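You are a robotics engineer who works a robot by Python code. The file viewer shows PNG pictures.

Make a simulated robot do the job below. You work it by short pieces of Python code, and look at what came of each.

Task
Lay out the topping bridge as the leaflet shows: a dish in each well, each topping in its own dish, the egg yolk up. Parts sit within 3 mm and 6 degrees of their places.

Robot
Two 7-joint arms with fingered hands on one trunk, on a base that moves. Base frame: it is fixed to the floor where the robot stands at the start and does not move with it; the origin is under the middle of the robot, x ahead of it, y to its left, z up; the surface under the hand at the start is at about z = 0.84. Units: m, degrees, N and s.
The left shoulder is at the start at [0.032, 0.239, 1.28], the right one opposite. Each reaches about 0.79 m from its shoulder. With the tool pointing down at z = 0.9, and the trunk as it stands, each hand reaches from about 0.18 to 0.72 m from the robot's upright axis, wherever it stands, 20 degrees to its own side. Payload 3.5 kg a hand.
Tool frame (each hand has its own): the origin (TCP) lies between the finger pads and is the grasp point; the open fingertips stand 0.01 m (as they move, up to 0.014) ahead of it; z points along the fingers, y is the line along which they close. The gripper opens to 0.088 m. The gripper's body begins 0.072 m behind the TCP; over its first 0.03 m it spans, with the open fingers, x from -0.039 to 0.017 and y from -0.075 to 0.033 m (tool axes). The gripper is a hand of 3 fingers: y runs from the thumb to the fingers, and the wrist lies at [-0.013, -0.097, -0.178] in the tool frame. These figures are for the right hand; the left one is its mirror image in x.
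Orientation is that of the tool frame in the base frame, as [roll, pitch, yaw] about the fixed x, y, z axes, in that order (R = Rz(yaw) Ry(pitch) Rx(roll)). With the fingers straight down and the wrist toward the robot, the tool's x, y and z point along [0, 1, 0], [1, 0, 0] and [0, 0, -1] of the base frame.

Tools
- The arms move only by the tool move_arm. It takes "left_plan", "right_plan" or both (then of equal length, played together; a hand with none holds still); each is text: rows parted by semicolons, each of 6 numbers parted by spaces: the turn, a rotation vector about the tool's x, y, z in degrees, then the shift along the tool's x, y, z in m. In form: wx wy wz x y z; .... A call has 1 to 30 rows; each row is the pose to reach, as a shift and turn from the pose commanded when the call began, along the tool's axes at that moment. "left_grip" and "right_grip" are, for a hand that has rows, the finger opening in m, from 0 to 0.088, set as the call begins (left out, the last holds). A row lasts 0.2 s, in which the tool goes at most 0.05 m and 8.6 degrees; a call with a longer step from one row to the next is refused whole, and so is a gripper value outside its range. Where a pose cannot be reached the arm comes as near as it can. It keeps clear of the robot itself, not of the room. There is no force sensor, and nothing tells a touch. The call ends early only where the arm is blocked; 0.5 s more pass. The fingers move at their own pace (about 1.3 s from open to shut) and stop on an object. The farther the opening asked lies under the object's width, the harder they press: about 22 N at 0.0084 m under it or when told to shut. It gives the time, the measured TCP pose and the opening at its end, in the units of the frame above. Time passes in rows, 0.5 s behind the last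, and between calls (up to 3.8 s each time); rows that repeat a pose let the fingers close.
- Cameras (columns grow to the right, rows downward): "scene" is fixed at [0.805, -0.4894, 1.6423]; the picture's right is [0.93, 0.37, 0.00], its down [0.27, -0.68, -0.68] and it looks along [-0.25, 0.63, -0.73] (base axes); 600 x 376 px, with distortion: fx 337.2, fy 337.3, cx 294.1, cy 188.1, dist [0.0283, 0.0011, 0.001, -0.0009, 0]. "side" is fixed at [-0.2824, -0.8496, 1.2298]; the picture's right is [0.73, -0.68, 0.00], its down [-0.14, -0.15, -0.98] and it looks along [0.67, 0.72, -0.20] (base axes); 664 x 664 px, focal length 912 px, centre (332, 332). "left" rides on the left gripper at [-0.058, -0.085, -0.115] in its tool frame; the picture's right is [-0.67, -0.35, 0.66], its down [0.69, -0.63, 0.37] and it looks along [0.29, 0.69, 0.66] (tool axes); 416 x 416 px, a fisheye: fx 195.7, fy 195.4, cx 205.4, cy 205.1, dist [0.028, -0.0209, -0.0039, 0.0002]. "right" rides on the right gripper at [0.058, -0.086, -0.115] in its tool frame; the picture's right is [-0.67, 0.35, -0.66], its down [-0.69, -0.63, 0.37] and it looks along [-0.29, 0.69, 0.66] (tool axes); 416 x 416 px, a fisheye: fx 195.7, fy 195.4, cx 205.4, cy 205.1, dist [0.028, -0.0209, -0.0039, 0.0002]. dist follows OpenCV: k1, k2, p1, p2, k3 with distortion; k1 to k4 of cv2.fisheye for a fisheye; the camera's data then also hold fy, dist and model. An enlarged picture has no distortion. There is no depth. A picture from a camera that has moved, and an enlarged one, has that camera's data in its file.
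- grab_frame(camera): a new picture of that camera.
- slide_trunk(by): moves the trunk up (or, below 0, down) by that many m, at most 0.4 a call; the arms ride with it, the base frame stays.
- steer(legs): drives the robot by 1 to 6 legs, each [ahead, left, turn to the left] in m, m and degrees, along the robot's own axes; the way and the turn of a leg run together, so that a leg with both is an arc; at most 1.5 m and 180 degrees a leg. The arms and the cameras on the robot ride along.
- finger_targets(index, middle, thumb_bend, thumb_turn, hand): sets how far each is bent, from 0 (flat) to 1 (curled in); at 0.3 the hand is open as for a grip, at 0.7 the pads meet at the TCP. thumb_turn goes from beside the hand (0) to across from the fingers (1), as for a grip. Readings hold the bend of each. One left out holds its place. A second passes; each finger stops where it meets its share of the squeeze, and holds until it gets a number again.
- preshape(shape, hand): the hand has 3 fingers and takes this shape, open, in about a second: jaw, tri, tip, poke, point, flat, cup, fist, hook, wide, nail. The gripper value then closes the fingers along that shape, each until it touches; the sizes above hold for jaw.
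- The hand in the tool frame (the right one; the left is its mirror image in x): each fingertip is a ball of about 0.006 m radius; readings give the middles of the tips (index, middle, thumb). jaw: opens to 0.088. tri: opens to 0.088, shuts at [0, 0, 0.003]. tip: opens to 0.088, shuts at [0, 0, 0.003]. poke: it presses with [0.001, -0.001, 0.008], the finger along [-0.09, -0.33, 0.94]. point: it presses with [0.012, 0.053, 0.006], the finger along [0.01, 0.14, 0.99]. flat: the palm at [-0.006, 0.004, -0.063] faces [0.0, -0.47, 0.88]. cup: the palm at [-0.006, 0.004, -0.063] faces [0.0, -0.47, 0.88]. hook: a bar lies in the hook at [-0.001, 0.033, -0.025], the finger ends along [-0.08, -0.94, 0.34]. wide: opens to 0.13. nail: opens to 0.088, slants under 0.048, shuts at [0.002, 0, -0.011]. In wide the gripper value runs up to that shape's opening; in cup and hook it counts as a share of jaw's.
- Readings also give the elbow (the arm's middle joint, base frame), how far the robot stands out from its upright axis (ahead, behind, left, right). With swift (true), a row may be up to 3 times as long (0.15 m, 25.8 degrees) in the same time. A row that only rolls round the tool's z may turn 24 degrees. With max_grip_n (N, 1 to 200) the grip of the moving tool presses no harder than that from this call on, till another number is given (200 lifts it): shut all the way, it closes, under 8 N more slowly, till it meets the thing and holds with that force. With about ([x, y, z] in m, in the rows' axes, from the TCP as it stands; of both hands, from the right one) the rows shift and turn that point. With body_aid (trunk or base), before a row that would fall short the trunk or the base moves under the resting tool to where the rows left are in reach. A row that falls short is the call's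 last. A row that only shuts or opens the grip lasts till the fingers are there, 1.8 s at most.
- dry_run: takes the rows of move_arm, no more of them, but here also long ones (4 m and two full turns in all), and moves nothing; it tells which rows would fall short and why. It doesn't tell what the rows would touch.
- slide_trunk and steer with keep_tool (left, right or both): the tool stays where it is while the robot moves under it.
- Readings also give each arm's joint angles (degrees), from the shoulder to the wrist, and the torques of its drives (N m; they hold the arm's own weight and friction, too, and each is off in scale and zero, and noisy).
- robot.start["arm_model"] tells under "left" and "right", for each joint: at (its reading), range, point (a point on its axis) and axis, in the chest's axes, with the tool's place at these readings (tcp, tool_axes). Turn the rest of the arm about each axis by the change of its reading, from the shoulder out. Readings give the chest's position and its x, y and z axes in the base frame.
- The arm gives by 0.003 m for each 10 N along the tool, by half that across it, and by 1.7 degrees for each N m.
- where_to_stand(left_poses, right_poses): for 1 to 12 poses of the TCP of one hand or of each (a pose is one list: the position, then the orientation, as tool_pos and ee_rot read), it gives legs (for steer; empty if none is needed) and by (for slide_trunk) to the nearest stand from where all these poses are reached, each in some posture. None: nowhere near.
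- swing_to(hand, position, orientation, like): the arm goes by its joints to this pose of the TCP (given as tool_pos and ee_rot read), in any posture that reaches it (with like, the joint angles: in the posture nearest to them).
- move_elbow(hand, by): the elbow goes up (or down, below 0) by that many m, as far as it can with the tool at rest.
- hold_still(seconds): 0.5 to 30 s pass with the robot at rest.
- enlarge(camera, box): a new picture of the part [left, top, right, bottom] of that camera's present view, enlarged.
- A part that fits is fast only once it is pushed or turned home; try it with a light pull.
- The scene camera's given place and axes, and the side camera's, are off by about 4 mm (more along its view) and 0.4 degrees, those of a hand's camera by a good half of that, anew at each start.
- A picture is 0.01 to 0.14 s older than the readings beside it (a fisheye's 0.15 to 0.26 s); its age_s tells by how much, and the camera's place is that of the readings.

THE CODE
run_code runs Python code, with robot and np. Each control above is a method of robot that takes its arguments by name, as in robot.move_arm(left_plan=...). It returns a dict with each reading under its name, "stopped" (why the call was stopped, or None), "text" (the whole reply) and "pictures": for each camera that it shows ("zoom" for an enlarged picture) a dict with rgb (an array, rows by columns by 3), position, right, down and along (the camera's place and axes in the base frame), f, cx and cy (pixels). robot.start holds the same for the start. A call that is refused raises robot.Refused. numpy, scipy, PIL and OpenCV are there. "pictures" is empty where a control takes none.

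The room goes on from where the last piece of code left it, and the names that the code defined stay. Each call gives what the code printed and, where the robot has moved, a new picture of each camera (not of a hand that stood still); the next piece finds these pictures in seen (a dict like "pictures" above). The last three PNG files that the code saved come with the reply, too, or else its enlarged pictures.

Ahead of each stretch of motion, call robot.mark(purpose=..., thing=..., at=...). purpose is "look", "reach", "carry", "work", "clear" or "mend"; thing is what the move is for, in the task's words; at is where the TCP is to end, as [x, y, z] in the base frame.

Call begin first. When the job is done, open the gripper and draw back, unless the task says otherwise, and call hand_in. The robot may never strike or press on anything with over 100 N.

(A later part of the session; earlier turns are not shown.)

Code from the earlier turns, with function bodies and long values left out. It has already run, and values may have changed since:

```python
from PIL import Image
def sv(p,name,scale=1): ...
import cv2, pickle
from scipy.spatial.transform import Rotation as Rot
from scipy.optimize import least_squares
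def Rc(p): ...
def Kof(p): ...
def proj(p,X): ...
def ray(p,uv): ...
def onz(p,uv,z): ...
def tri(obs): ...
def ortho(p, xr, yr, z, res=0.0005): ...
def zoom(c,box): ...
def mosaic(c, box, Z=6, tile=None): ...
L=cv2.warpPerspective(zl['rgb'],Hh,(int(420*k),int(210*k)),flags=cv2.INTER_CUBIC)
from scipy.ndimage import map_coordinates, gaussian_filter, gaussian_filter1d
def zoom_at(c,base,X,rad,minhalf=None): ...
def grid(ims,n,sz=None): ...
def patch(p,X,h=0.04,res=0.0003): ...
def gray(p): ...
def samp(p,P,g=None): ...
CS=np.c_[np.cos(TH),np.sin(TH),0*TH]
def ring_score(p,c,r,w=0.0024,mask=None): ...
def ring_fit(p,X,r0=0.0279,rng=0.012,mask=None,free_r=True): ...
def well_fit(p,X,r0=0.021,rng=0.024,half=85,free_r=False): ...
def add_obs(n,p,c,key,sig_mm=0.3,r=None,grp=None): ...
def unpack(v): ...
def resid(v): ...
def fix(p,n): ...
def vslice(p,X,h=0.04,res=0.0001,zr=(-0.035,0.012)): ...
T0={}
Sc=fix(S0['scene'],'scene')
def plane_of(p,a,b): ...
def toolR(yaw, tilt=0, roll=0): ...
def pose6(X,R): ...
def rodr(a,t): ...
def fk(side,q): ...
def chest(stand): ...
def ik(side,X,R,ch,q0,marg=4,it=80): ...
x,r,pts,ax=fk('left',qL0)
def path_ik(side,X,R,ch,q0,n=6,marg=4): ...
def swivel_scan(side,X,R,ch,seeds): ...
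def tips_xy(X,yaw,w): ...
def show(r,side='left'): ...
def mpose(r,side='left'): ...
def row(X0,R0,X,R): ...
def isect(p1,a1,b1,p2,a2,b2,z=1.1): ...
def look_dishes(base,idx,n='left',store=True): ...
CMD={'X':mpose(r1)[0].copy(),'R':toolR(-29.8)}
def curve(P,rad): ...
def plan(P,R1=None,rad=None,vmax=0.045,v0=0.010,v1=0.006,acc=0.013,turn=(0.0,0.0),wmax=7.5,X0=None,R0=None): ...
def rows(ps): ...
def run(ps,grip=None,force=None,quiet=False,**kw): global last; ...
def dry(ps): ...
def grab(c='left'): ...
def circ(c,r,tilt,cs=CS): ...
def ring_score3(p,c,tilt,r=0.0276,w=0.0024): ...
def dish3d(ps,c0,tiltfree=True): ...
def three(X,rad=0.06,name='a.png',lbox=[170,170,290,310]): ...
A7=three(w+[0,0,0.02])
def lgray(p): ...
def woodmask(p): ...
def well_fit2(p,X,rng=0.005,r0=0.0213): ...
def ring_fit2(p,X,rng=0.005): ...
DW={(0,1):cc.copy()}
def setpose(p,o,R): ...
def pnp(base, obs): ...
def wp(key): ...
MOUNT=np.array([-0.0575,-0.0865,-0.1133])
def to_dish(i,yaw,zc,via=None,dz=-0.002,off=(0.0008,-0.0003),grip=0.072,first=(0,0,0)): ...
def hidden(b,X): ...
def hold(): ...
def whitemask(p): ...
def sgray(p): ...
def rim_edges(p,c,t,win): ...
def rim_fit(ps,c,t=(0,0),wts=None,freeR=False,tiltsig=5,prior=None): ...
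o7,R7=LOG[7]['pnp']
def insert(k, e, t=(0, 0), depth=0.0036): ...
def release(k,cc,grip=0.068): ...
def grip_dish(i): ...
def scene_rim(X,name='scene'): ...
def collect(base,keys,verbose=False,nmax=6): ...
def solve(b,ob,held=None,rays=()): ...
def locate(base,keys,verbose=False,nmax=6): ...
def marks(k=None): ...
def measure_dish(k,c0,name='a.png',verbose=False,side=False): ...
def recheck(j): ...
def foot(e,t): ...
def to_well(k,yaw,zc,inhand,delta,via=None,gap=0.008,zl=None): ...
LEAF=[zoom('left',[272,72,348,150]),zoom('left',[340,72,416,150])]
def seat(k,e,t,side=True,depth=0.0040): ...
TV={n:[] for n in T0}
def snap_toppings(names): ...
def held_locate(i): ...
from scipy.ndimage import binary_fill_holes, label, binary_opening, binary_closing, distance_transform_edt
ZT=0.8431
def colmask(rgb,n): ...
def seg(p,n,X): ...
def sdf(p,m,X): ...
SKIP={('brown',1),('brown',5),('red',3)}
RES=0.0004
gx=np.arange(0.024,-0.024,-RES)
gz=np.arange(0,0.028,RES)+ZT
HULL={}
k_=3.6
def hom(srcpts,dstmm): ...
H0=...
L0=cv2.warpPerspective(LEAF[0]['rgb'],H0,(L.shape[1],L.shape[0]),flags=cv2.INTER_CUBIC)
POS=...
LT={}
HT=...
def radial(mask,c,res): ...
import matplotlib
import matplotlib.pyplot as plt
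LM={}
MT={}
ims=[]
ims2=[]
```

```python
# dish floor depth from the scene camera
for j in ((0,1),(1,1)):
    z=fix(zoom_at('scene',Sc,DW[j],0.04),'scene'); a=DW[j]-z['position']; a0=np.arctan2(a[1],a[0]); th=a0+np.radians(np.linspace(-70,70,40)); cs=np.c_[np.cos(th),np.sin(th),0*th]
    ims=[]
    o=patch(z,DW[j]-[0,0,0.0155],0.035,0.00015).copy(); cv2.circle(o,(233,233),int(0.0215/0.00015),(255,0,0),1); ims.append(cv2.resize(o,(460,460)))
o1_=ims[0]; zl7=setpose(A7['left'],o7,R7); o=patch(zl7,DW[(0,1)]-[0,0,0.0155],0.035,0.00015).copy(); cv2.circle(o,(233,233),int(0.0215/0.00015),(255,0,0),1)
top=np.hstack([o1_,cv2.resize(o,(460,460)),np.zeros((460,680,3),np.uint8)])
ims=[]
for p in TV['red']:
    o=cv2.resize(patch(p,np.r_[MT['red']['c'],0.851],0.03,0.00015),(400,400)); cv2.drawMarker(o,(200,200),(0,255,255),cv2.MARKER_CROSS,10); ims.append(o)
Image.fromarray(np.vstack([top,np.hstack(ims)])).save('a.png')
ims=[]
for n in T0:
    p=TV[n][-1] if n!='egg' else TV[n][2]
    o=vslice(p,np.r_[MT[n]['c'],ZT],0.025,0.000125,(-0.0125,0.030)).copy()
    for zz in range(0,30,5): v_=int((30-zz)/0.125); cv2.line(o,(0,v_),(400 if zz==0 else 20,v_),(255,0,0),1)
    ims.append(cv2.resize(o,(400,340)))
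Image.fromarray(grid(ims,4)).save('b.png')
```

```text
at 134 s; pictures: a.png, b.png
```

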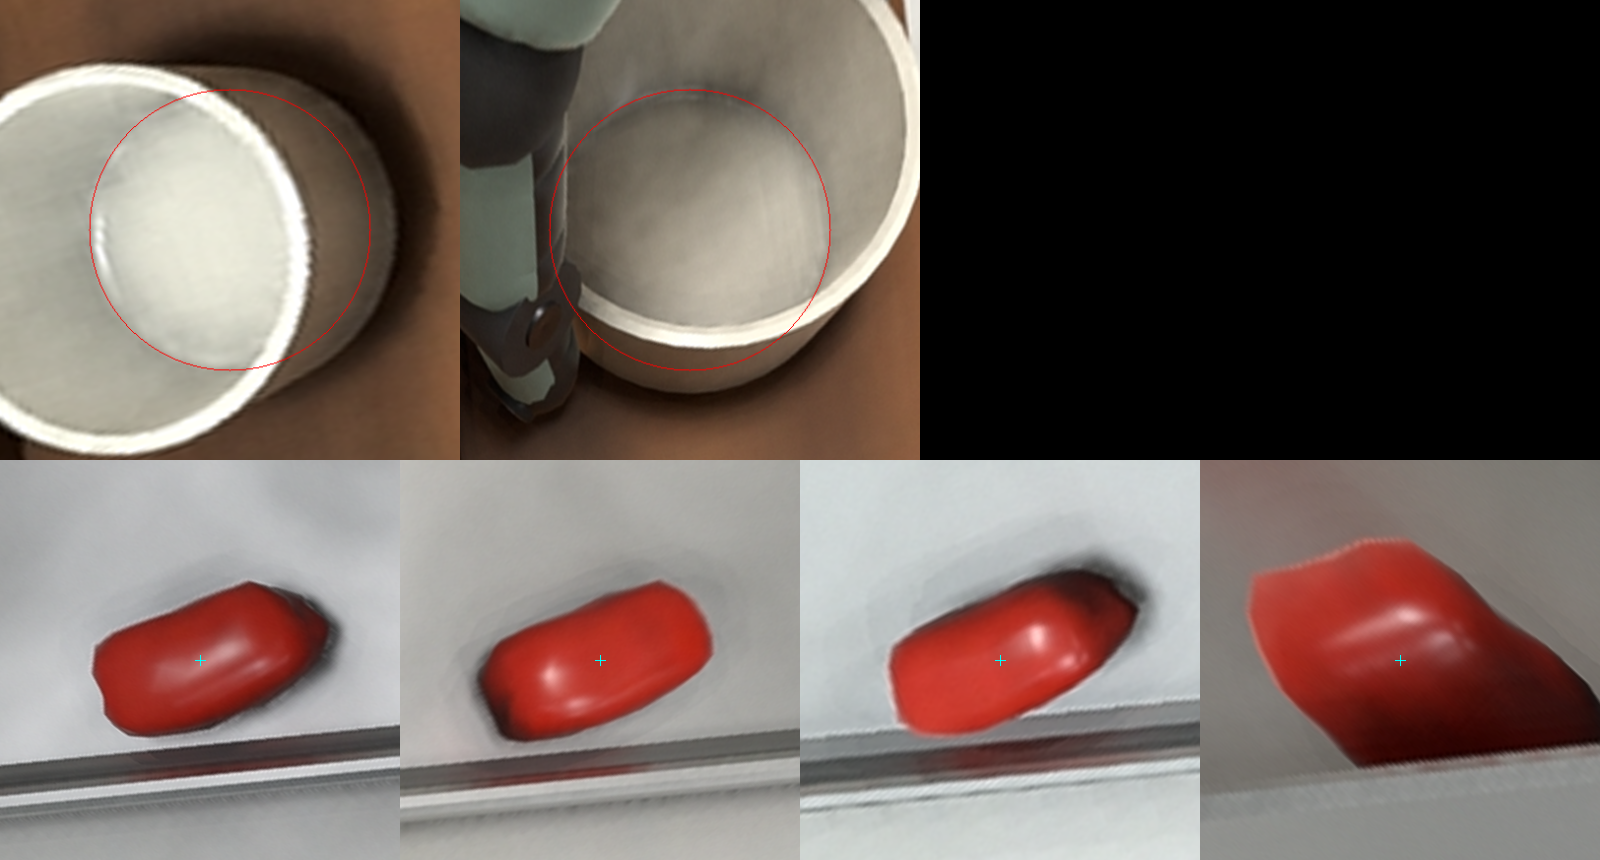

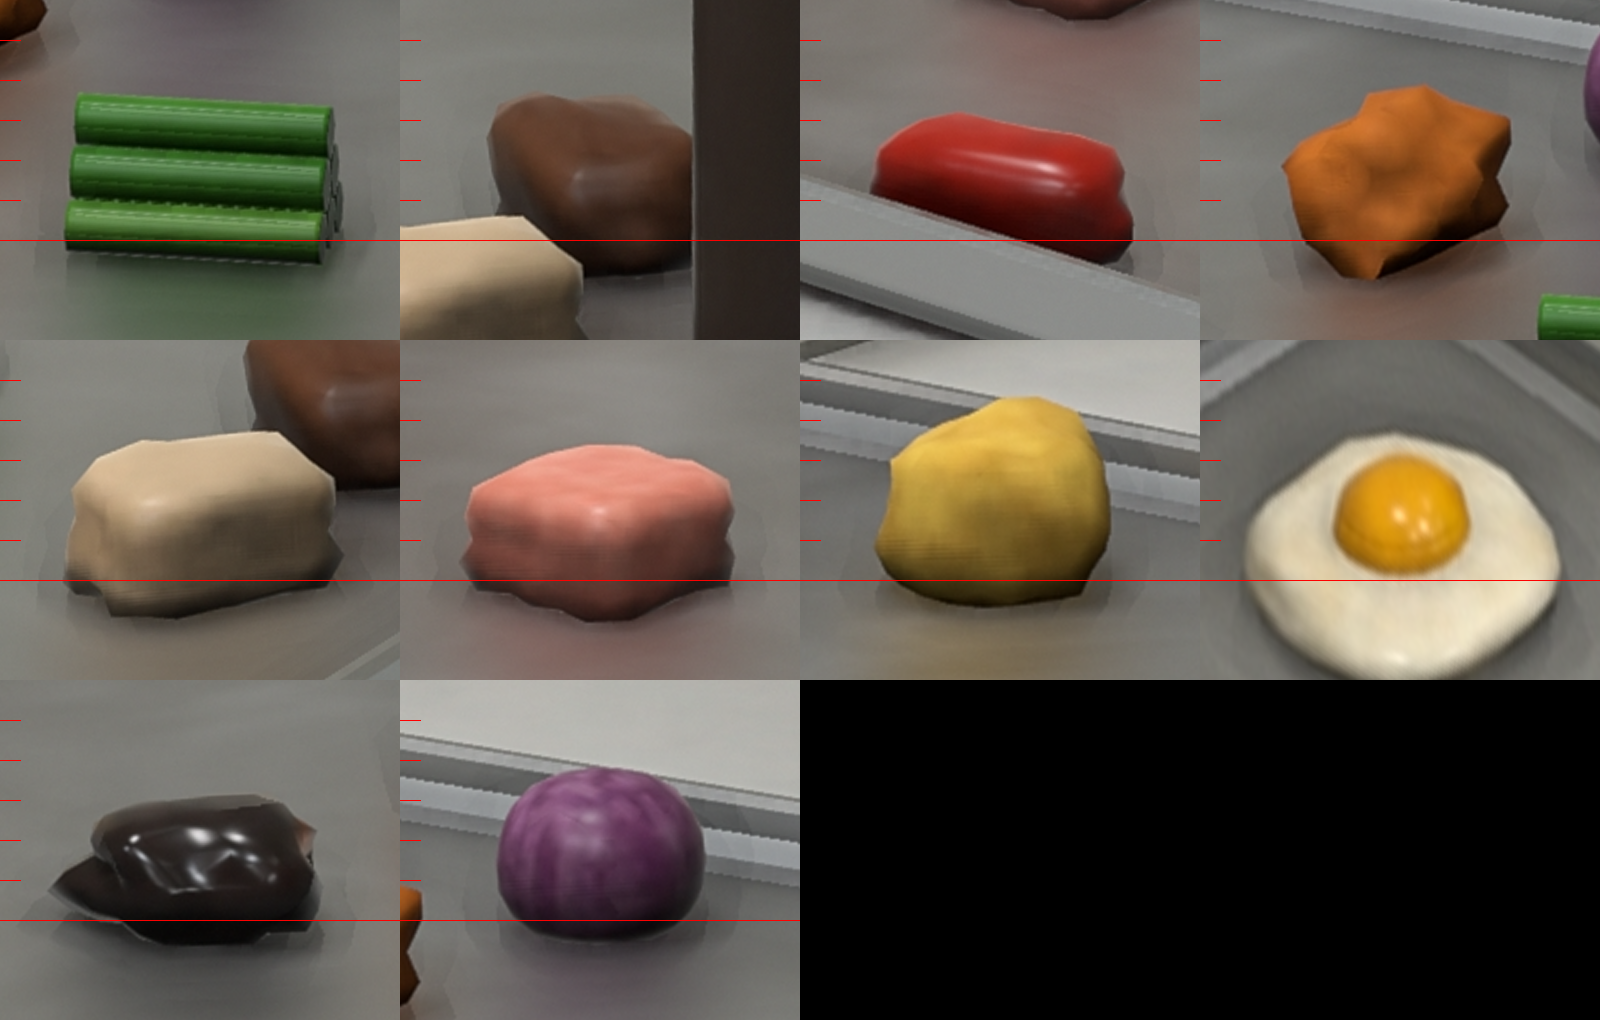

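```python
from scipy.spatial import ConvexHull
from scipy.ndimage import binary_dilation, binary_erosion
HT={'green':.0178,'brown':.016,'red':.0135,'orange':.017,'tan':.0155,'pink':.0135,'yellow':.021,'egg':.006,'black':.0135,'purple':.0185}
SA={'green':27,'brown':-36,'red':-158,'orange':-77,'tan':-107,'pink':5,'yellow':-70,'egg':8,'black':37,'purple':0}
MODEL={}
def build(n):
    X=T0[n]; GX,GY,GZ=np.meshgrid(X[0]+gx,X[1]+gx,gz,indexing='ij'); H_=HULL[n]&(GZ-ZT<=HT[n])
    c=MT[n]['c']; dx,dy=GX-c[0],GY-c[1]; az=np.degrees(np.arctan2(dy,dx)); rr=np.hypot(dx,dy)*1e3
    s=SA[n] if n!='brown' else 144
    if n not in('yellow',): H_&=rr<=MT[n]['rl'][np.round(az-s).astype(int)%360]+0.2
    P=np.c_[dx[H_],dy[H_],GZ[H_]-ZT]; P=P[ConvexHull(P).vertices]
    MODEL[n]=P@Rot.from_euler('z',-SA[n],degrees=True).as_matrix().T
for n in T0: build(n)
def handmask(rgb,n):
    a=gaussian_filter(rgb.astype(np.float32),(0.8,0.8,0))+1; R_,G_,B_=a[...,0],a[...,1],a[...,2]; V_=a.mean(2)
    return ((V_<80)&(R_<G_*1.25))|((G_>R_*1.1)&(B_>R_*1.02))
PH=np.radians(np.arange(0,360,7.5)); DIRS=np.c_[np.cos(PH),np.sin(PH)]
def vcam(p,X,h=0.035,N=280):
    # virtual pinhole looking at X; 0.25 mm per pixel at X
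    o=np.array(p['position']); a=X-o; d=np.linalg.norm(a); a=a/d; r_=np.cross(a,[0,0,1.]); r_/=np.linalg.norm(r_); dn=np.cross(a,r_)
    q=dict(position=o,right=r_,down=dn,along=a,f=d*N/2/h,cx=N/2,cy=N/2); U,V_=np.meshgrid(np.arange(N),np.arange(N))
    uv=proj(p,o+ray(q,np.c_[U.ravel(),V_.ravel()])).astype(np.float32); q['rgb']=cv2.remap(p['rgb'],uv[:,0].reshape(N,N),uv[:,1].reshape(N,N),cv2.INTER_CUBIC); q['mm']=2*h/N*1e3
    return q
def place_pts(n,v):
    return MODEL[n]@Rot.from_euler('zxy',[v[3],v[4],v[5]],degrees=True).as_matrix().T+np.array(v[:3])/1e3
def top_fit(n,views,v0,zsig=2.0,tsig=2.0,name='a.png',hand=True,dish=None,ysig=15):
    v0=np.array(v0,float); X=v0[:3]/1e3+[0,0,HT[n]/2]; Q=[vcam(p,X) for p in views]; v=v0.copy()
    for it in range(2):
        OB=[]
        for q in Q:
            pm=np.zeros(q['rgb'].shape[:2],np.uint8); cv2.fillConvexPoly(pm,cv2.convexHull(proj(q,place_pts(n,v)).astype(np.int32)),1)
            near=distance_transform_edt(pm==0)*q['mm']<(6 if it==0 else 3)
            m=binary_opening(colmask(q['rgb'],n)&near,iterations=2); Lb,k_=label(m)
            if k_: cnt=np.bincount(Lb.ravel()); cnt[0]=0; m=np.isin(Lb,np.nonzero(cnt>0.15*cnt.max())[0])
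            hm=binary_opening(handmask(q['rgb'],n)&~m,iterations=3) if hand else np.zeros_like(m)
            bad=binary_dilation(hm|~near,iterations=4)
            yy,xx=np.nonzero(m)
            if len(yy)<200: OB.append(None); continue
            pr=np.c_[xx,yy]@DIRS.T; j=pr.argmax(0); ok=~bad[yy[j],xx[j]]
            OB.append((pr.max(0)+0.5,ok,np.c_[xx[j],yy[j]]))
        def res(v):
            P=place_pts(n,v); out=[]
            for q,ob in zip(Q,OB):
                if ob is None: continue
                out+=list((((proj(q,P)@DIRS.T).max(0)-ob[0])*q['mm']/0.6)[ob[1]])
            return np.r_[out,(v[:2]-v0[:2])/8,(v[2]-v0[2])/zsig*2,(v[3]-v0[3])/ysig,(v[4:]-v0[4:])/tsig*2]
        s=least_squares(res,v,loss='cauchy',diff_step=None,x_scale=1.0); v=s.x
    ims=[]
    for q,ob in zip(Q,OB):
        im=cv2.resize(q['rgb'],None,fx=1.75,fy=1.75,interpolation=cv2.INTER_CUBIC); cv2.polylines(im,[cv2.convexHull(((proj(q,place_pts(n,v))+.5)*1.75-.5).round().astype(np.int32))],True,(0,255,255),1)
        if ob is not None:
            for u in ob[2][ob[1]]: cv2.circle(im,(int(u[0]*1.75),int(u[1]*1.75)),2,(255,0,255),-1)
        ims.append(im)
    Image.fromarray(np.hstack(ims)).save(name)
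    rr=res(v)[:-6]; print(' fit',n,v.round(1),'n',[0 if o is None else int(o[1].sum()) for o in OB],'med mm',round(float(np.median(np.abs(rr)))*0.6,2))
    return v
TP={n:np.r_[MT[n]['c']*1e3,ZT*1e3,SA[n],0,0] for n in T0}
def over_top(n,yaw,zc,via=None,hz=0.030,xoff=0.0015):
    Rg=toolR(yaw); G=np.r_[TP[n][:2]/1e3,ZT+0.010+hz]-Rg@np.array([xoff,0.0008,0]); X=CMD['X']
    P=[np.r_[X[:2],zc]]+([] if via is None else [np.array(v) for v in via])+[np.r_[G[:2],max(G[2]+0.02,min(zc,0.92))],G]
    rad=[(max(zc-X[2]-0.018,0.008),0.05)]+[0.08]*(0 if via is None else len(via))+[(0.07,0.02)]
    ps=plan(P,Rg,rad=rad,turn=(0.03,0.01),v1=0.002); t=dry(ps); print(len(ps),t); assert t.startswith('every') and len(ps)<=30
    robot.mark(purpose='reach',thing=NAMES[n],at=(G-[0,0,hz]).tolist())
    return run(ps)
NAMES={'green':'green stalks topping','brown':'brown topping','red':'red topping','orange':'orange topping','tan':'tan topping','pink':'pink topping','yellow':'yellow topping','egg':'egg','black':'black topping','purple':'purple topping'}
r=over_top('pink',5,0.918)
recheck((0,0))
A=three(np.r_[TP['pink'][:2]/1e3,0.865],0.05,lbox=[180,180,300,320],name='b.png')
v=top_fit('pink',[fix(A[n],n) for n in ('left','side','scene')],TP['pink'],zsig=0.2,tsig=0.2); print(v-TP['pink'])
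```

```text
10 every row is in reach
t 136.8 rows 10 cmd [0.5496 0.0566 0.8831] err mm [-1.2  0.5  0.3] deg [0.09 0.11 0.  ] w 0.0693 q [-1.8, 19.0, -11.6, 119.4, 23.4, -106.1, 83.5] elbow [0.2636, 0.2694, 0.9871]
placed (0, 0) [ 0.6 -0.5 19.7] [ 0.2 -0. ] [212] 0.099
 fit pink [550.1  58.3 842.7   4.3   0.   -0. ] n [27, 32, 41] med mm 0.17
[-0.1534  0.1301 -0.3548 -0.7434  0.0063 -0.0021]
at 137 s; pictures: scene, left, side, b.png, a.png
```

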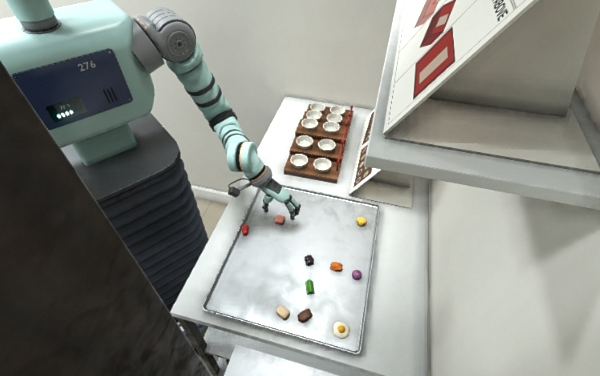

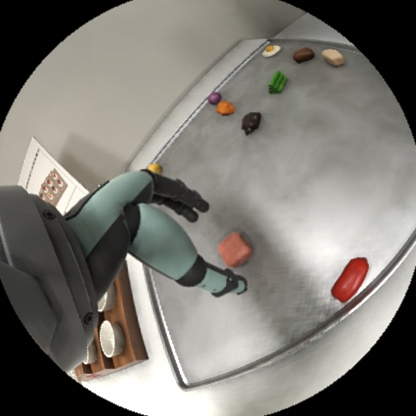

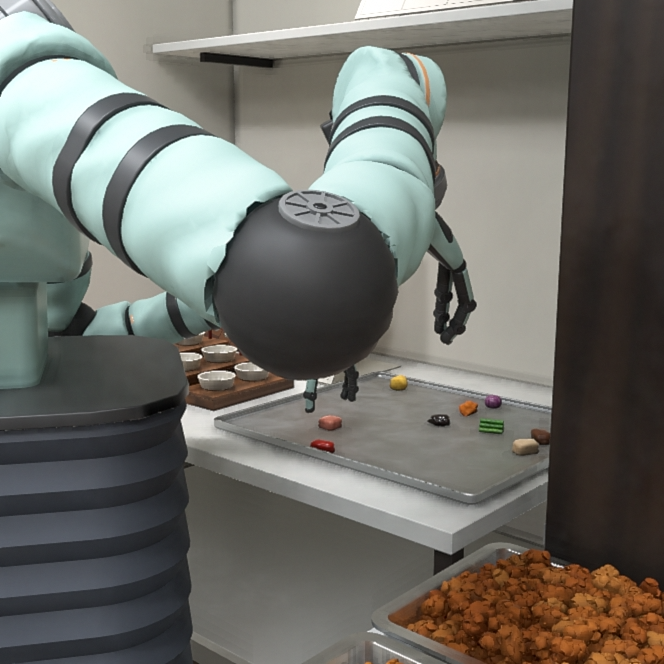

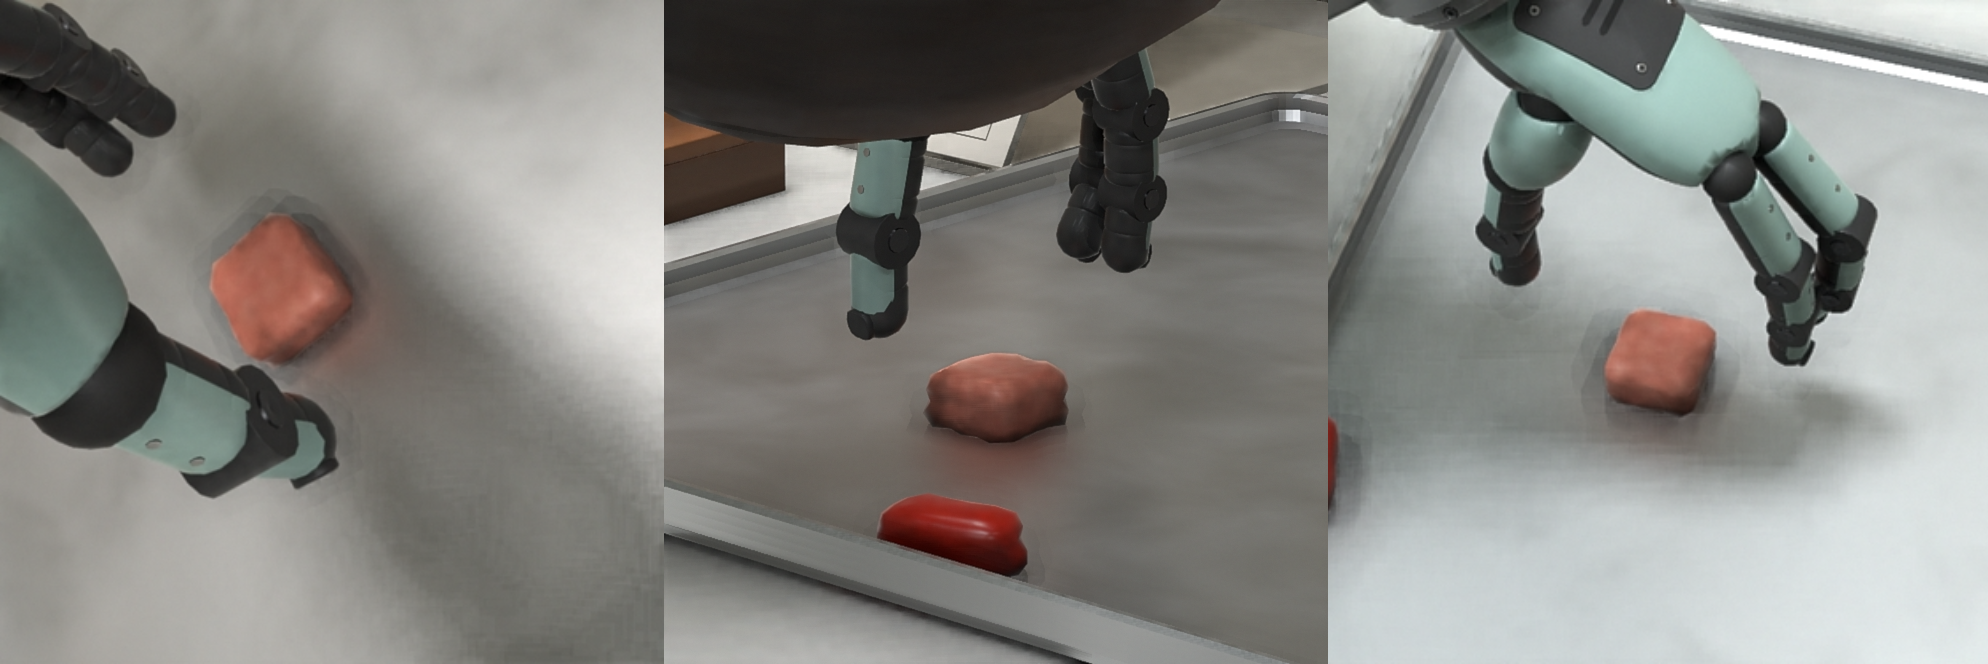

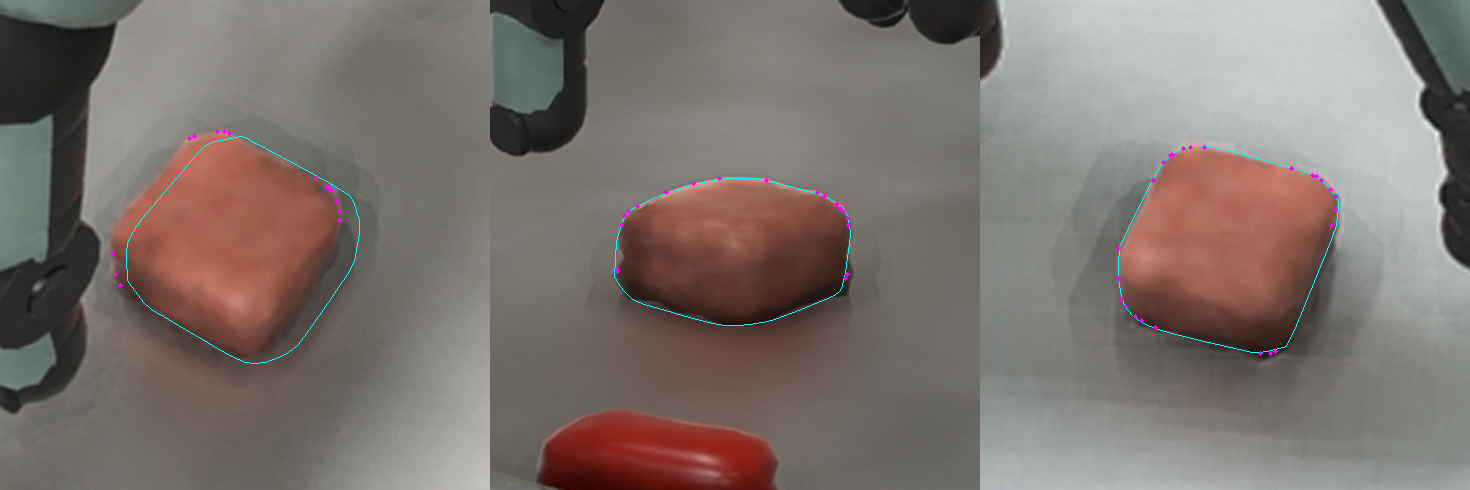

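```python
def hand_from_top(n):
    P=grab(); z=fix(zoom_at('left',P,np.r_[TP[n][:2]/1e3,ZT+0.008],0.03),'left')
    v=top_fit(n,[z],TP[n],zsig=0.02,tsig=0.1,name='c.png',ysig=3); o=z['position']-np.r_[(v-TP[n])[:2]/1e3,0]
    d=o-CMD['R']@MOUNT-CMD['X']; print(' hand-cmd',(d*1e3).round(1),'yaw seen',round(v[3],1)); return d
def down_to(n,h,opening,d,xoff=0.0015,yoff=0.0008):
    G=np.r_[TP[n][:2]/1e3-np.clip(0.7*d[:2],-0.003,0.003),ZT+h+0.002]-CMD['R']@np.array([xoff,yoff,0]); X=CMD['X']
    ps=plan([np.r_[G[:2],X[2]-0.012],G],rad=[0.008],v0=0.005,v1=0.002,acc=0.005)
    tq=np.array(last['left_joint torques']); r=run(ps,grip=opening); print(' dtorque',(np.array(r['left_joint torques'])-tq).round(1),r['left_fingertips']); return r
def close_on(n,width,force=6):
    r=run(hold(),grip=width,force=force); print(' tips',r['left_fingertips'],r['left_bend'])
    A=three(np.r_[TP[n][:2]/1e3,0.858],0.035,lbox=[175,185,265,275],name='b.png'); return A
d=hand_from_top('pink')
r=down_to('pink',0.0085,0.039,d)
A=close_on('pink',0.018)
v=top_fit('pink',[fix(A[n],n) for n in ('side','scene')],TP['pink']); print(v-TP['pink'])
```

```text
fit pink [549.2  60.9 843.1   4.5  -0.    0. ] n [31] med mm 0.1
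 hand-cmd [ 0.4 -1.3  3.1] yaw seen 4.5
t 138.1 rows 4 cmd [0.5493 0.0576 0.8536] err mm [-1.2 -1.1  1.6] deg [0.09 0.11 0.  ] w 0.039 q [-2.9, 20.1, -14.1, 114.9, 19.5, -99.1, 83.8] elbow [0.2573, 0.2735, 0.9886]
 dtorque [-0.7 -0.8  0.3 -0.1 -0.  -0.1  0.1] [[-0.0047, 0.0242, 0.0038], [0.0092, 0.0253, 0.0031], [-0.0003, -0.0266, 0.0019]]
t 139.1 rows 1 cmd [0.5493 0.0576 0.8536] err mm [-1.2 -1.1  1.5] deg [0.09 0.11 0.  ] w 0.0266 q [-2.9, 20.1, -14.0, 114.9, 19.5, -99.1, 83.8] elbow [0.2573, 0.2735, 0.9886]
 tips [[-0.0046, 0.0176, 0.0029], [0.0085, 0.0184, 0.0031], [0.0002, -0.0169, 0.0019]] [0.6, 0.58, 0.59, 1.0]
 fit pink [550.1  58.3 842.7   1.8  -0.1  -0.1] n [4, 20] med mm 0.1
[-0.1568  0.1514 -0.3707 -3.247  -0.1393 -0.1288]
at 139 s; pictures: scene, left, side, c.png, b.png, a.png
```

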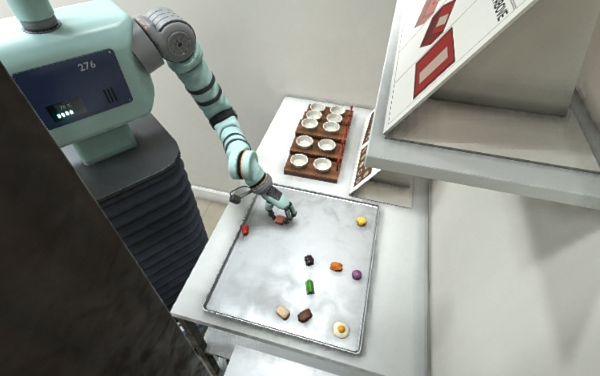

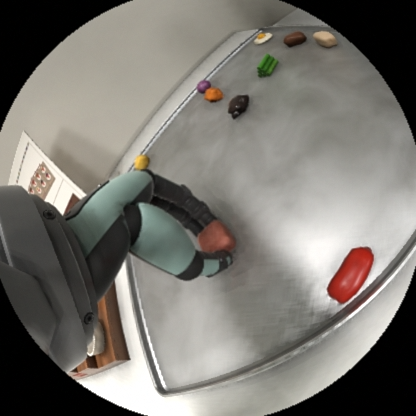

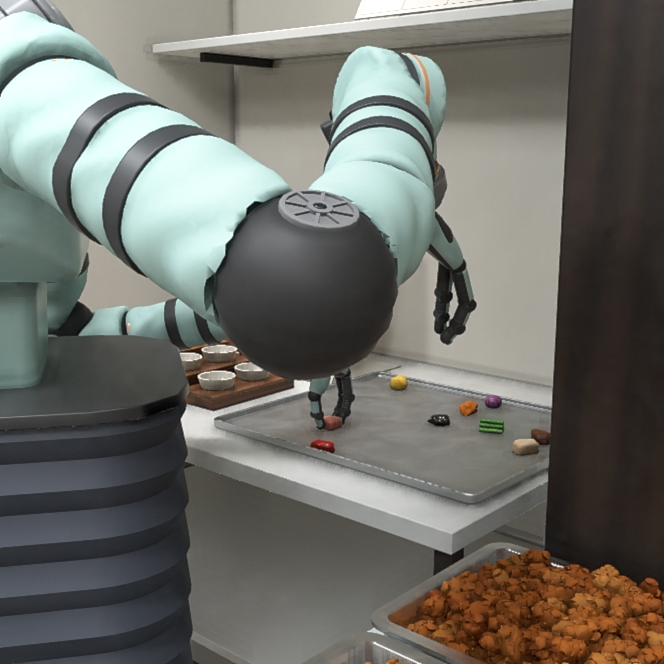

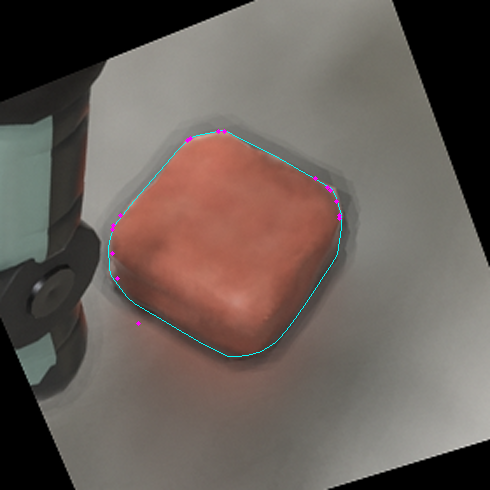

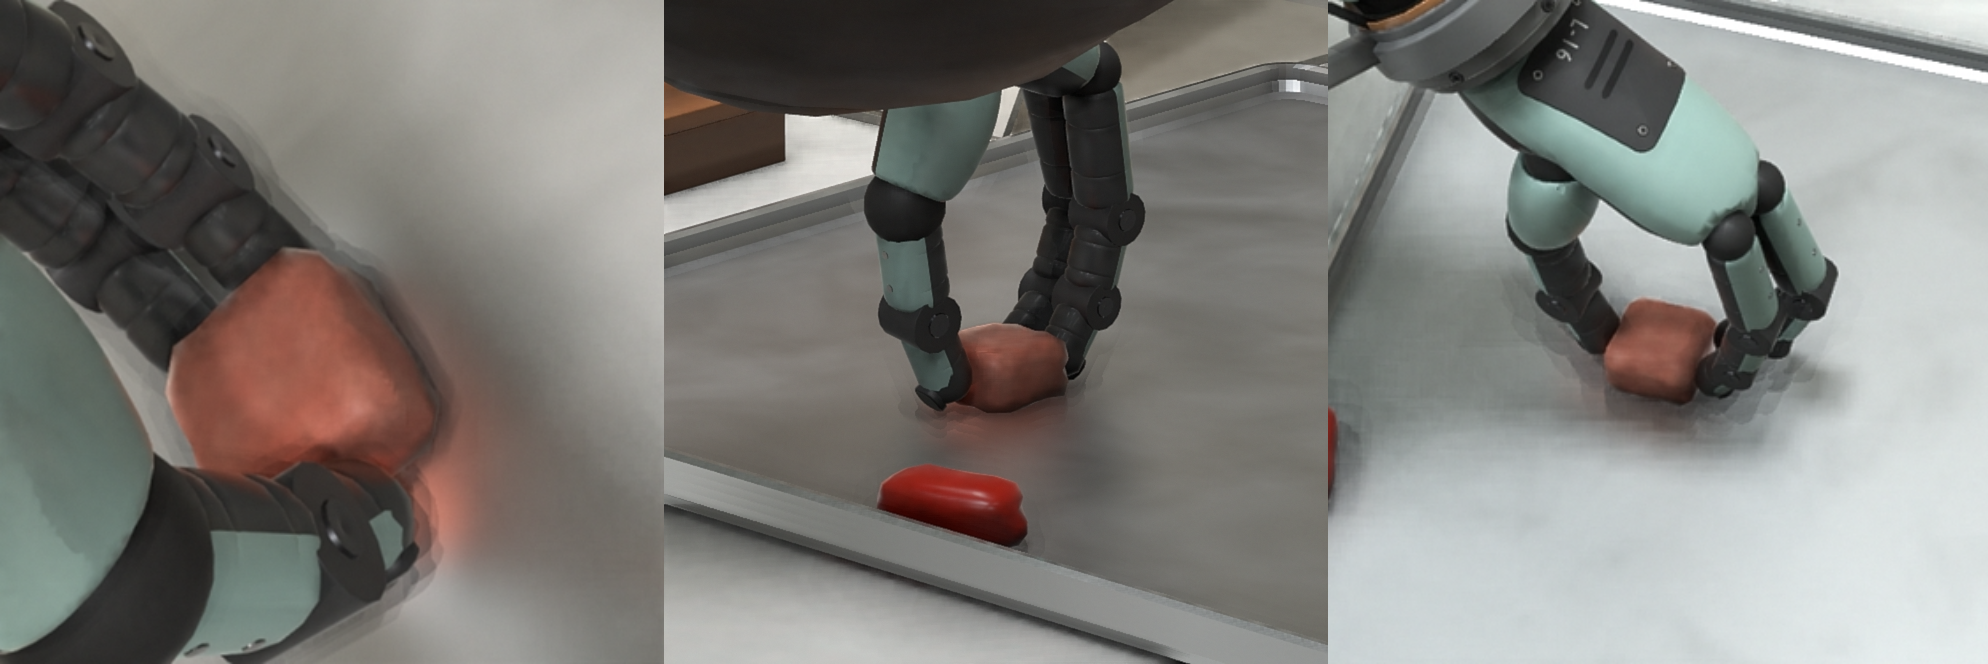

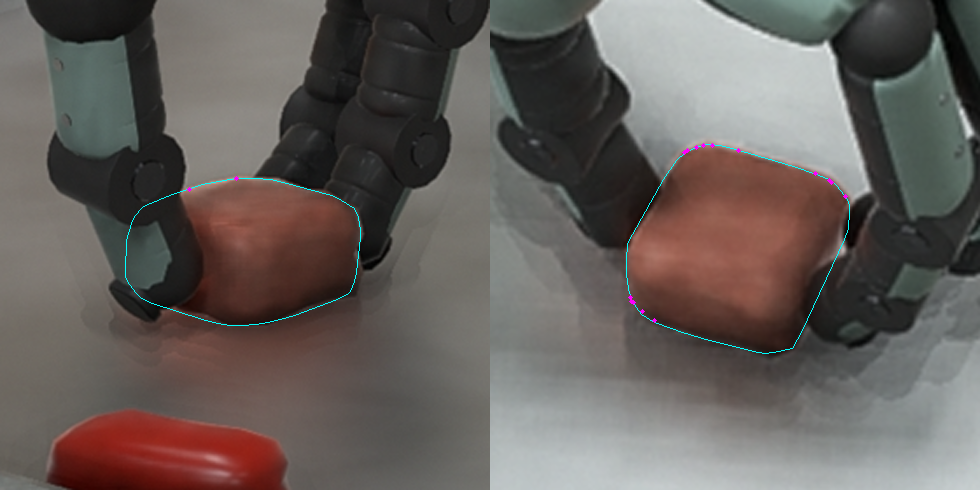

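```python
def arm_points(X,R):
    cp=np.array(last['chest position']); cR=np.array(last['chest axes']).T
    q,e,p=path_ik('left',X,R,(cp,cR),np.array(last['left_joint angles']),n=10); return q,e,p
def wall_gap(p): return [round(float((0.6824+(a[0]-0.379)*0.1325-a[1])),3) for a in p[3:]]
def rel_pose(v,d):
    # topping's foot point in the commanded tool frame, and its yaw against the tool
    yaw=np.degrees(np.arctan2(CMD['R'][1,1],CMD['R'][0,1])); return CMD['R'].T@(v[:3]/1e3-(CMD['X']+d)), v[3]-yaw
def carry_top(n,rel,zb,zc,via=None,delta=(0.002,0.002,0.003),goal=7.0,zl=0.905,check=True):
    k=POS[n]; ih,dy=rel; Rw=toolR(goal-dy); H=DW[k]+[0,0,zb]-Rw@ih-np.array(delta); X=CMD['X']
    q,e,p=arm_points(H,Rw); print('ik',q.round(),round(e,4),'wall gaps',wall_gap(p)); assert min(wall_gap(p))>0.06
    P=[np.r_[X[:2],zl]]+([] if via is None else [np.array(v) for v in via])+[np.r_[H[:2],zc],H]
    rad=[(zl-X[2]-0.012,0.07)]+[0.08]*(0 if via is None else len(via))+[(0.04,max(0.008,zc-H[2]-0.012))]
    ps=plan(P,Rw,rad=rad,turn=(0.025,0.03),v0=0.004,v1=0.001,acc=0.011); t=dry(ps); print(len(ps),t); assert t.startswith('every') and len(ps)<=30
    robot.mark(purpose='carry',thing=NAMES[n]+' to its dish',at=H.tolist())
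    return run(ps)
def measure_top(n,rel,side=False,goal=7.0,tsig=3):
    k=POS[n]; P=grab(); o,R=locate(P,[('p',j) for j in DW],nmax=5); hand=o-CMD['R']@MOUNT
    yaw=np.degrees(np.arctan2(CMD['R'][1,1],CMD['R'][0,1])); v0=np.r_[(hand+CMD['R']@rel[0])*1e3,yaw+rel[1],0,0]
    A=three(v0[:3]/1e3+[0,0,0.004],0.04,lbox=[170,180,280,290],name='b.png')
    V=[setpose(A['left'],o,R),fix(A['scene'],'scene')]+([fix(A['side'],'side')] if side else [])
    v=top_fit(n,V,v0,tsig=tsig); e=v[:3]-DW[k]*1e3; print('OFFSET from dish rim centre',e.round(1),'yaw err',round(v[3]-goal,1),'tilt',v[4:].round(1),'predicted',(v0[:3]-DW[k]*1e3).round(1)); return v,e
REL=rel_pose(v,np.array([0.0004,-0.0013,0.0028])); print(REL)
r=carry_top('pink',REL,0.002,0.945,via=[(0.525,0.30,0.945)]); print(r['left_fingertips'])
v,e=measure_top('pink',REL)
```

```text
(array([0.002 , 0.0006, 0.0137]), np.float64(-3.2470451833350236))
ik [-60.  60.  24.  80. 106. -23. -11.] 0.0 wall gaps [0.159, 0.118, 0.091, 0.09]
18 every row is in reach
t 143.8 rows 18 cmd [0.4805 0.5966 0.8915] err mm [0.6 0.9 2.1] deg [ 0.14  0.33 -0.15] w 0.0253 q [-45.5, 41.4, 45.6, 81.1, 87.9, -51.4, -5.7] elbow [0.1399, 0.4568, 1.1394]
[[-0.0046, 0.0176, 0.0029], [0.0085, 0.0184, 0.0031], [0.0002, -0.0169, 0.0019]]
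 pnp n 5 [-0.4  0.  -0. ] [ 0.01  0.01 -0.03] maxres 0.7 hand-cmd [1.1 2.  3.4] sd [0.34 0.43 0.36]
 fit pink [482.1 600.7 879.8  11.4  -0.2   0.2] n [6, 13] med mm 0.14
OFFSET from dish rim centre [-0.6 -0.   1. ] yaw err 4.4 tilt [-0.2  0.2] predicted [-0.9  0.   2.4]
at 144 s; pictures: scene, left, side, b.png, a.png
```

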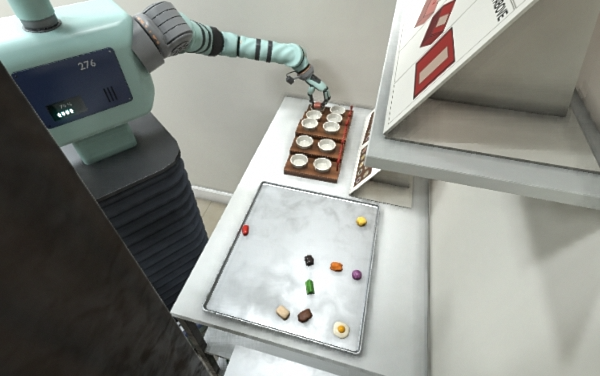

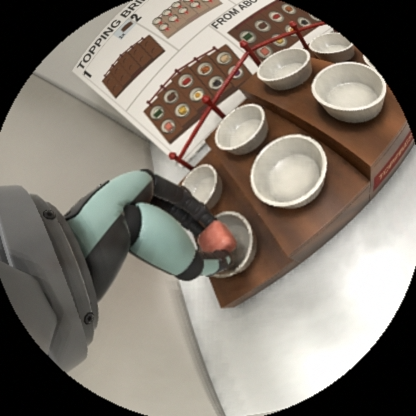

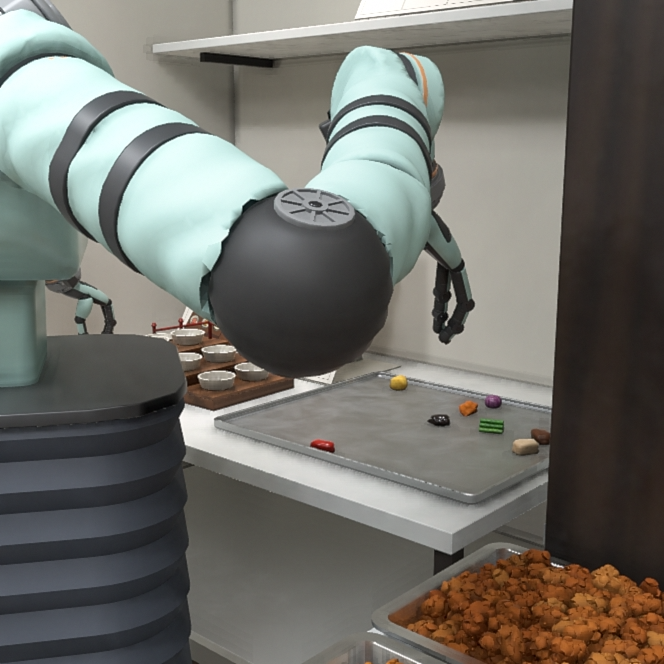

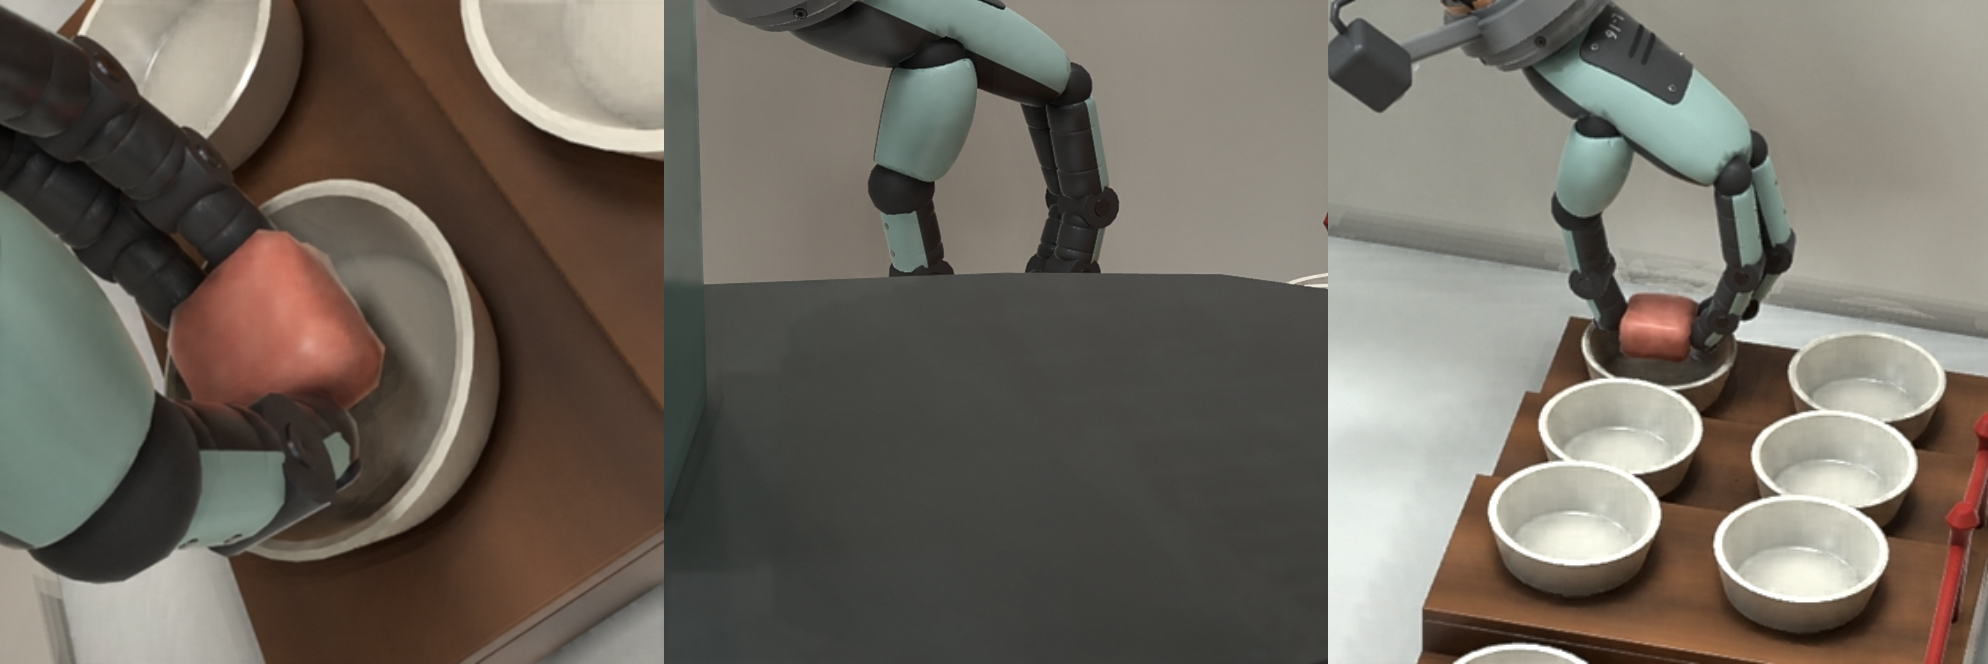

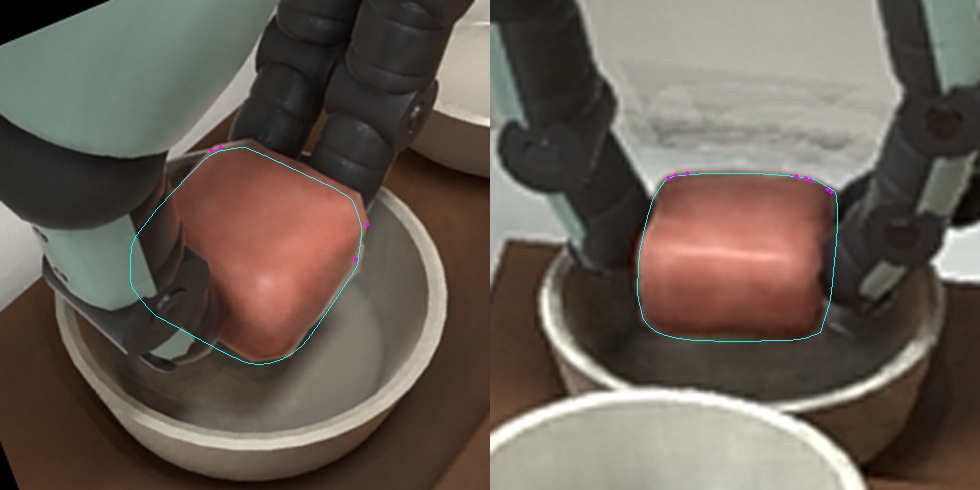

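```python
def finger_pts(hand,R,tips):
    out=[]
    for j,t in enumerate(np.array(tips)):
        g=np.clip((0.045-abs(t[1]))/0.028,0,1.2)
        if j==2: L_=[t,t+[0,-0.002-0.008*g,-0.015],t+[0,0.002-0.018*g,-0.040],[0,-0.030,-0.065]]
        else: s=(-1,1)[j]; L_=[t,t+[0.002*s,0.003+0.008*g,-0.014],t+[0.004*s,0.003+0.016*g,-0.034],[t[0]+0.006*s,0.025,-0.068]]
        L_=np.array(L_,float)
        for a,b in zip(L_[:-1],L_[1:]): out+=[a+(b-a)*u for u in np.linspace(0,1,6)]
    return hand+np.array(out)@R.T
def top_fit(n,views,v0,zsig=2.0,tsig=2.0,name='a.png',hand=None,ysig=15,rim=None):
    v0=np.array(v0,float); X=v0[:3]/1e3+[0,0,HT[n]/2]; Q=[vcam(p,X) for p in views]; v=v0.copy()
    F=finger_pts(CMD['X']+[0,0,0.002] if hand is None else hand,CMD['R'],last['left_fingertips'])
    for it in range(3):
        OB=[]; P=place_pts(n,v)
        for q in Q:
            uv=proj(q,P); pm=np.zeros(q['rgb'].shape[:2],np.uint8); cv2.fillConvexPoly(pm,cv2.convexHull(uv.astype(np.int32)),1)
            near=distance_transform_edt(pm==0)*q['mm']<(5,2.5,1.8)[it]
            m=binary_opening(colmask(q['rgb'],n)&near,iterations=2); Lb,k_=label(m)
            if k_: cnt=np.bincount(Lb.ravel()); cnt[0]=0; m=np.isin(Lb,np.nonzero(cnt>0.15*cnt.max())[0])
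            yy,xx=np.nonzero(m)
            if len(yy)<200: OB.append(None); continue
            pr=np.c_[xx,yy]@DIRS.T; j=pr.argmax(0); E=P[(uv@DIRS.T).argmax(0)]; o=q['position']
            d=E-o; dl=np.linalg.norm(d,axis=1); d/=dl[:,None]; al=(F-o)@d.T; pe=np.sqrt(np.maximum(((F-o)**2).sum(1)[:,None]-al**2,0))
            ok=~((pe<0.0075)&(al<dl[None]+0.002)).any(0)&~binary_dilation(~near,iterations=2)[yy[j],xx[j]]
            if rim is not None:
                s_=(rim[2]-o[2])/d[:,2]; ok&=(E[:,2]>rim[2])|(np.linalg.norm((o+d*s_[:,None]-rim)[:,:2],axis=1)<0.0255)
            OB.append((pr.max(0)+0.5,ok,np.c_[xx[j],yy[j]]))
        def res(v):
            P=place_pts(n,v); out=[]
            for q,ob in zip(Q,OB):
                if ob is None: continue
                out+=list((((proj(q,P)@DIRS.T).max(0)-ob[0])*q['mm']/0.6)[ob[1]])
            return np.r_[out,(v[:2]-v0[:2])/8,(v[2]-v0[2])/zsig*2,(v[3]-v0[3])/ysig,(v[4:]-v0[4:])/tsig*2]
        s=least_squares(res,v,loss='cauchy',x_scale=1.0); v=s.x
    ims=[]
    for q,ob in zip(Q,OB):
        im=cv2.resize(q['rgb'],None,fx=1.75,fy=1.75,interpolation=cv2.INTER_CUBIC); cv2.polylines(im,[cv2.convexHull(((proj(q,place_pts(n,v))+.5)*1.75-.5).round().astype(np.int32))],True,(0,255,255),1)
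        if ob is not None:
            for u in ob[2][ob[1]]: cv2.circle(im,(int(u[0]*1.75),int(u[1]*1.75)),2,(255,0,255),-1)
        ims.append(im)
    Image.fromarray(np.hstack(ims)).save(name)
    rr=res(v)[:-6]; print(' fit',n,v.round(1),'n',[0 if o is None else int(o[1].sum()) for o in OB],'med mm',round(float(np.median(np.abs(rr)))*0.6,2) if len(rr) else None)
    return v
def measure_top(n,rel,side=False,goal=7.0,tsig=3):
    k=POS[n]; P=grab(); o,R=locate(P,[('p',j) for j in DW],nmax=5); hand=o-CMD['R']@MOUNT
    yaw=np.degrees(np.arctan2(CMD['R'][1,1],CMD['R'][0,1])); v0=np.r_[(hand+CMD['R']@rel[0])*1e3,yaw+rel[1],0,0]
    A=three(v0[:3]/1e3+[0,0,0.004],0.04,lbox=[170,180,280,290],name='b.png')
    V=[setpose(A['left'],o,R),fix(A['scene'],'scene')]+([fix(A['side'],'side')] if side else [])
    v=top_fit(n,V,v0,tsig=tsig,hand=hand,rim=DW[k]); e=v[:3]-DW[k]*1e3; print('OFFSET from dish rim centre',e.round(1),'yaw err',round(v[3]-goal,1),'tilt',v[4:].round(1),'predicted',(v0[:3]-DW[k]*1e3).round(1),'tip over rim',round((hand[2]-0.004-DW[k][2])*1e3,1)); return v,e
v,e=measure_top('pink',REL)
```

```text
pnp n 5 [-0.4  0.  -0.1] [ 0.    0.01 -0.02] maxres 0.7 hand-cmd [1.1 2.1 3.3] sd [0.33 0.43 0.37]
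 fit pink [482.5 599.8 880.6   9.7   1.2  -0.3] n [30, 34] med mm 0.3
OFFSET from dish rim centre [-0.2 -0.9  1.7] yaw err 2.7 tilt [ 1.2 -0.3] predicted [-0.9  0.1  2.3] tip over rim 12.0
at 144 s; pictures: b.png, a.png
```

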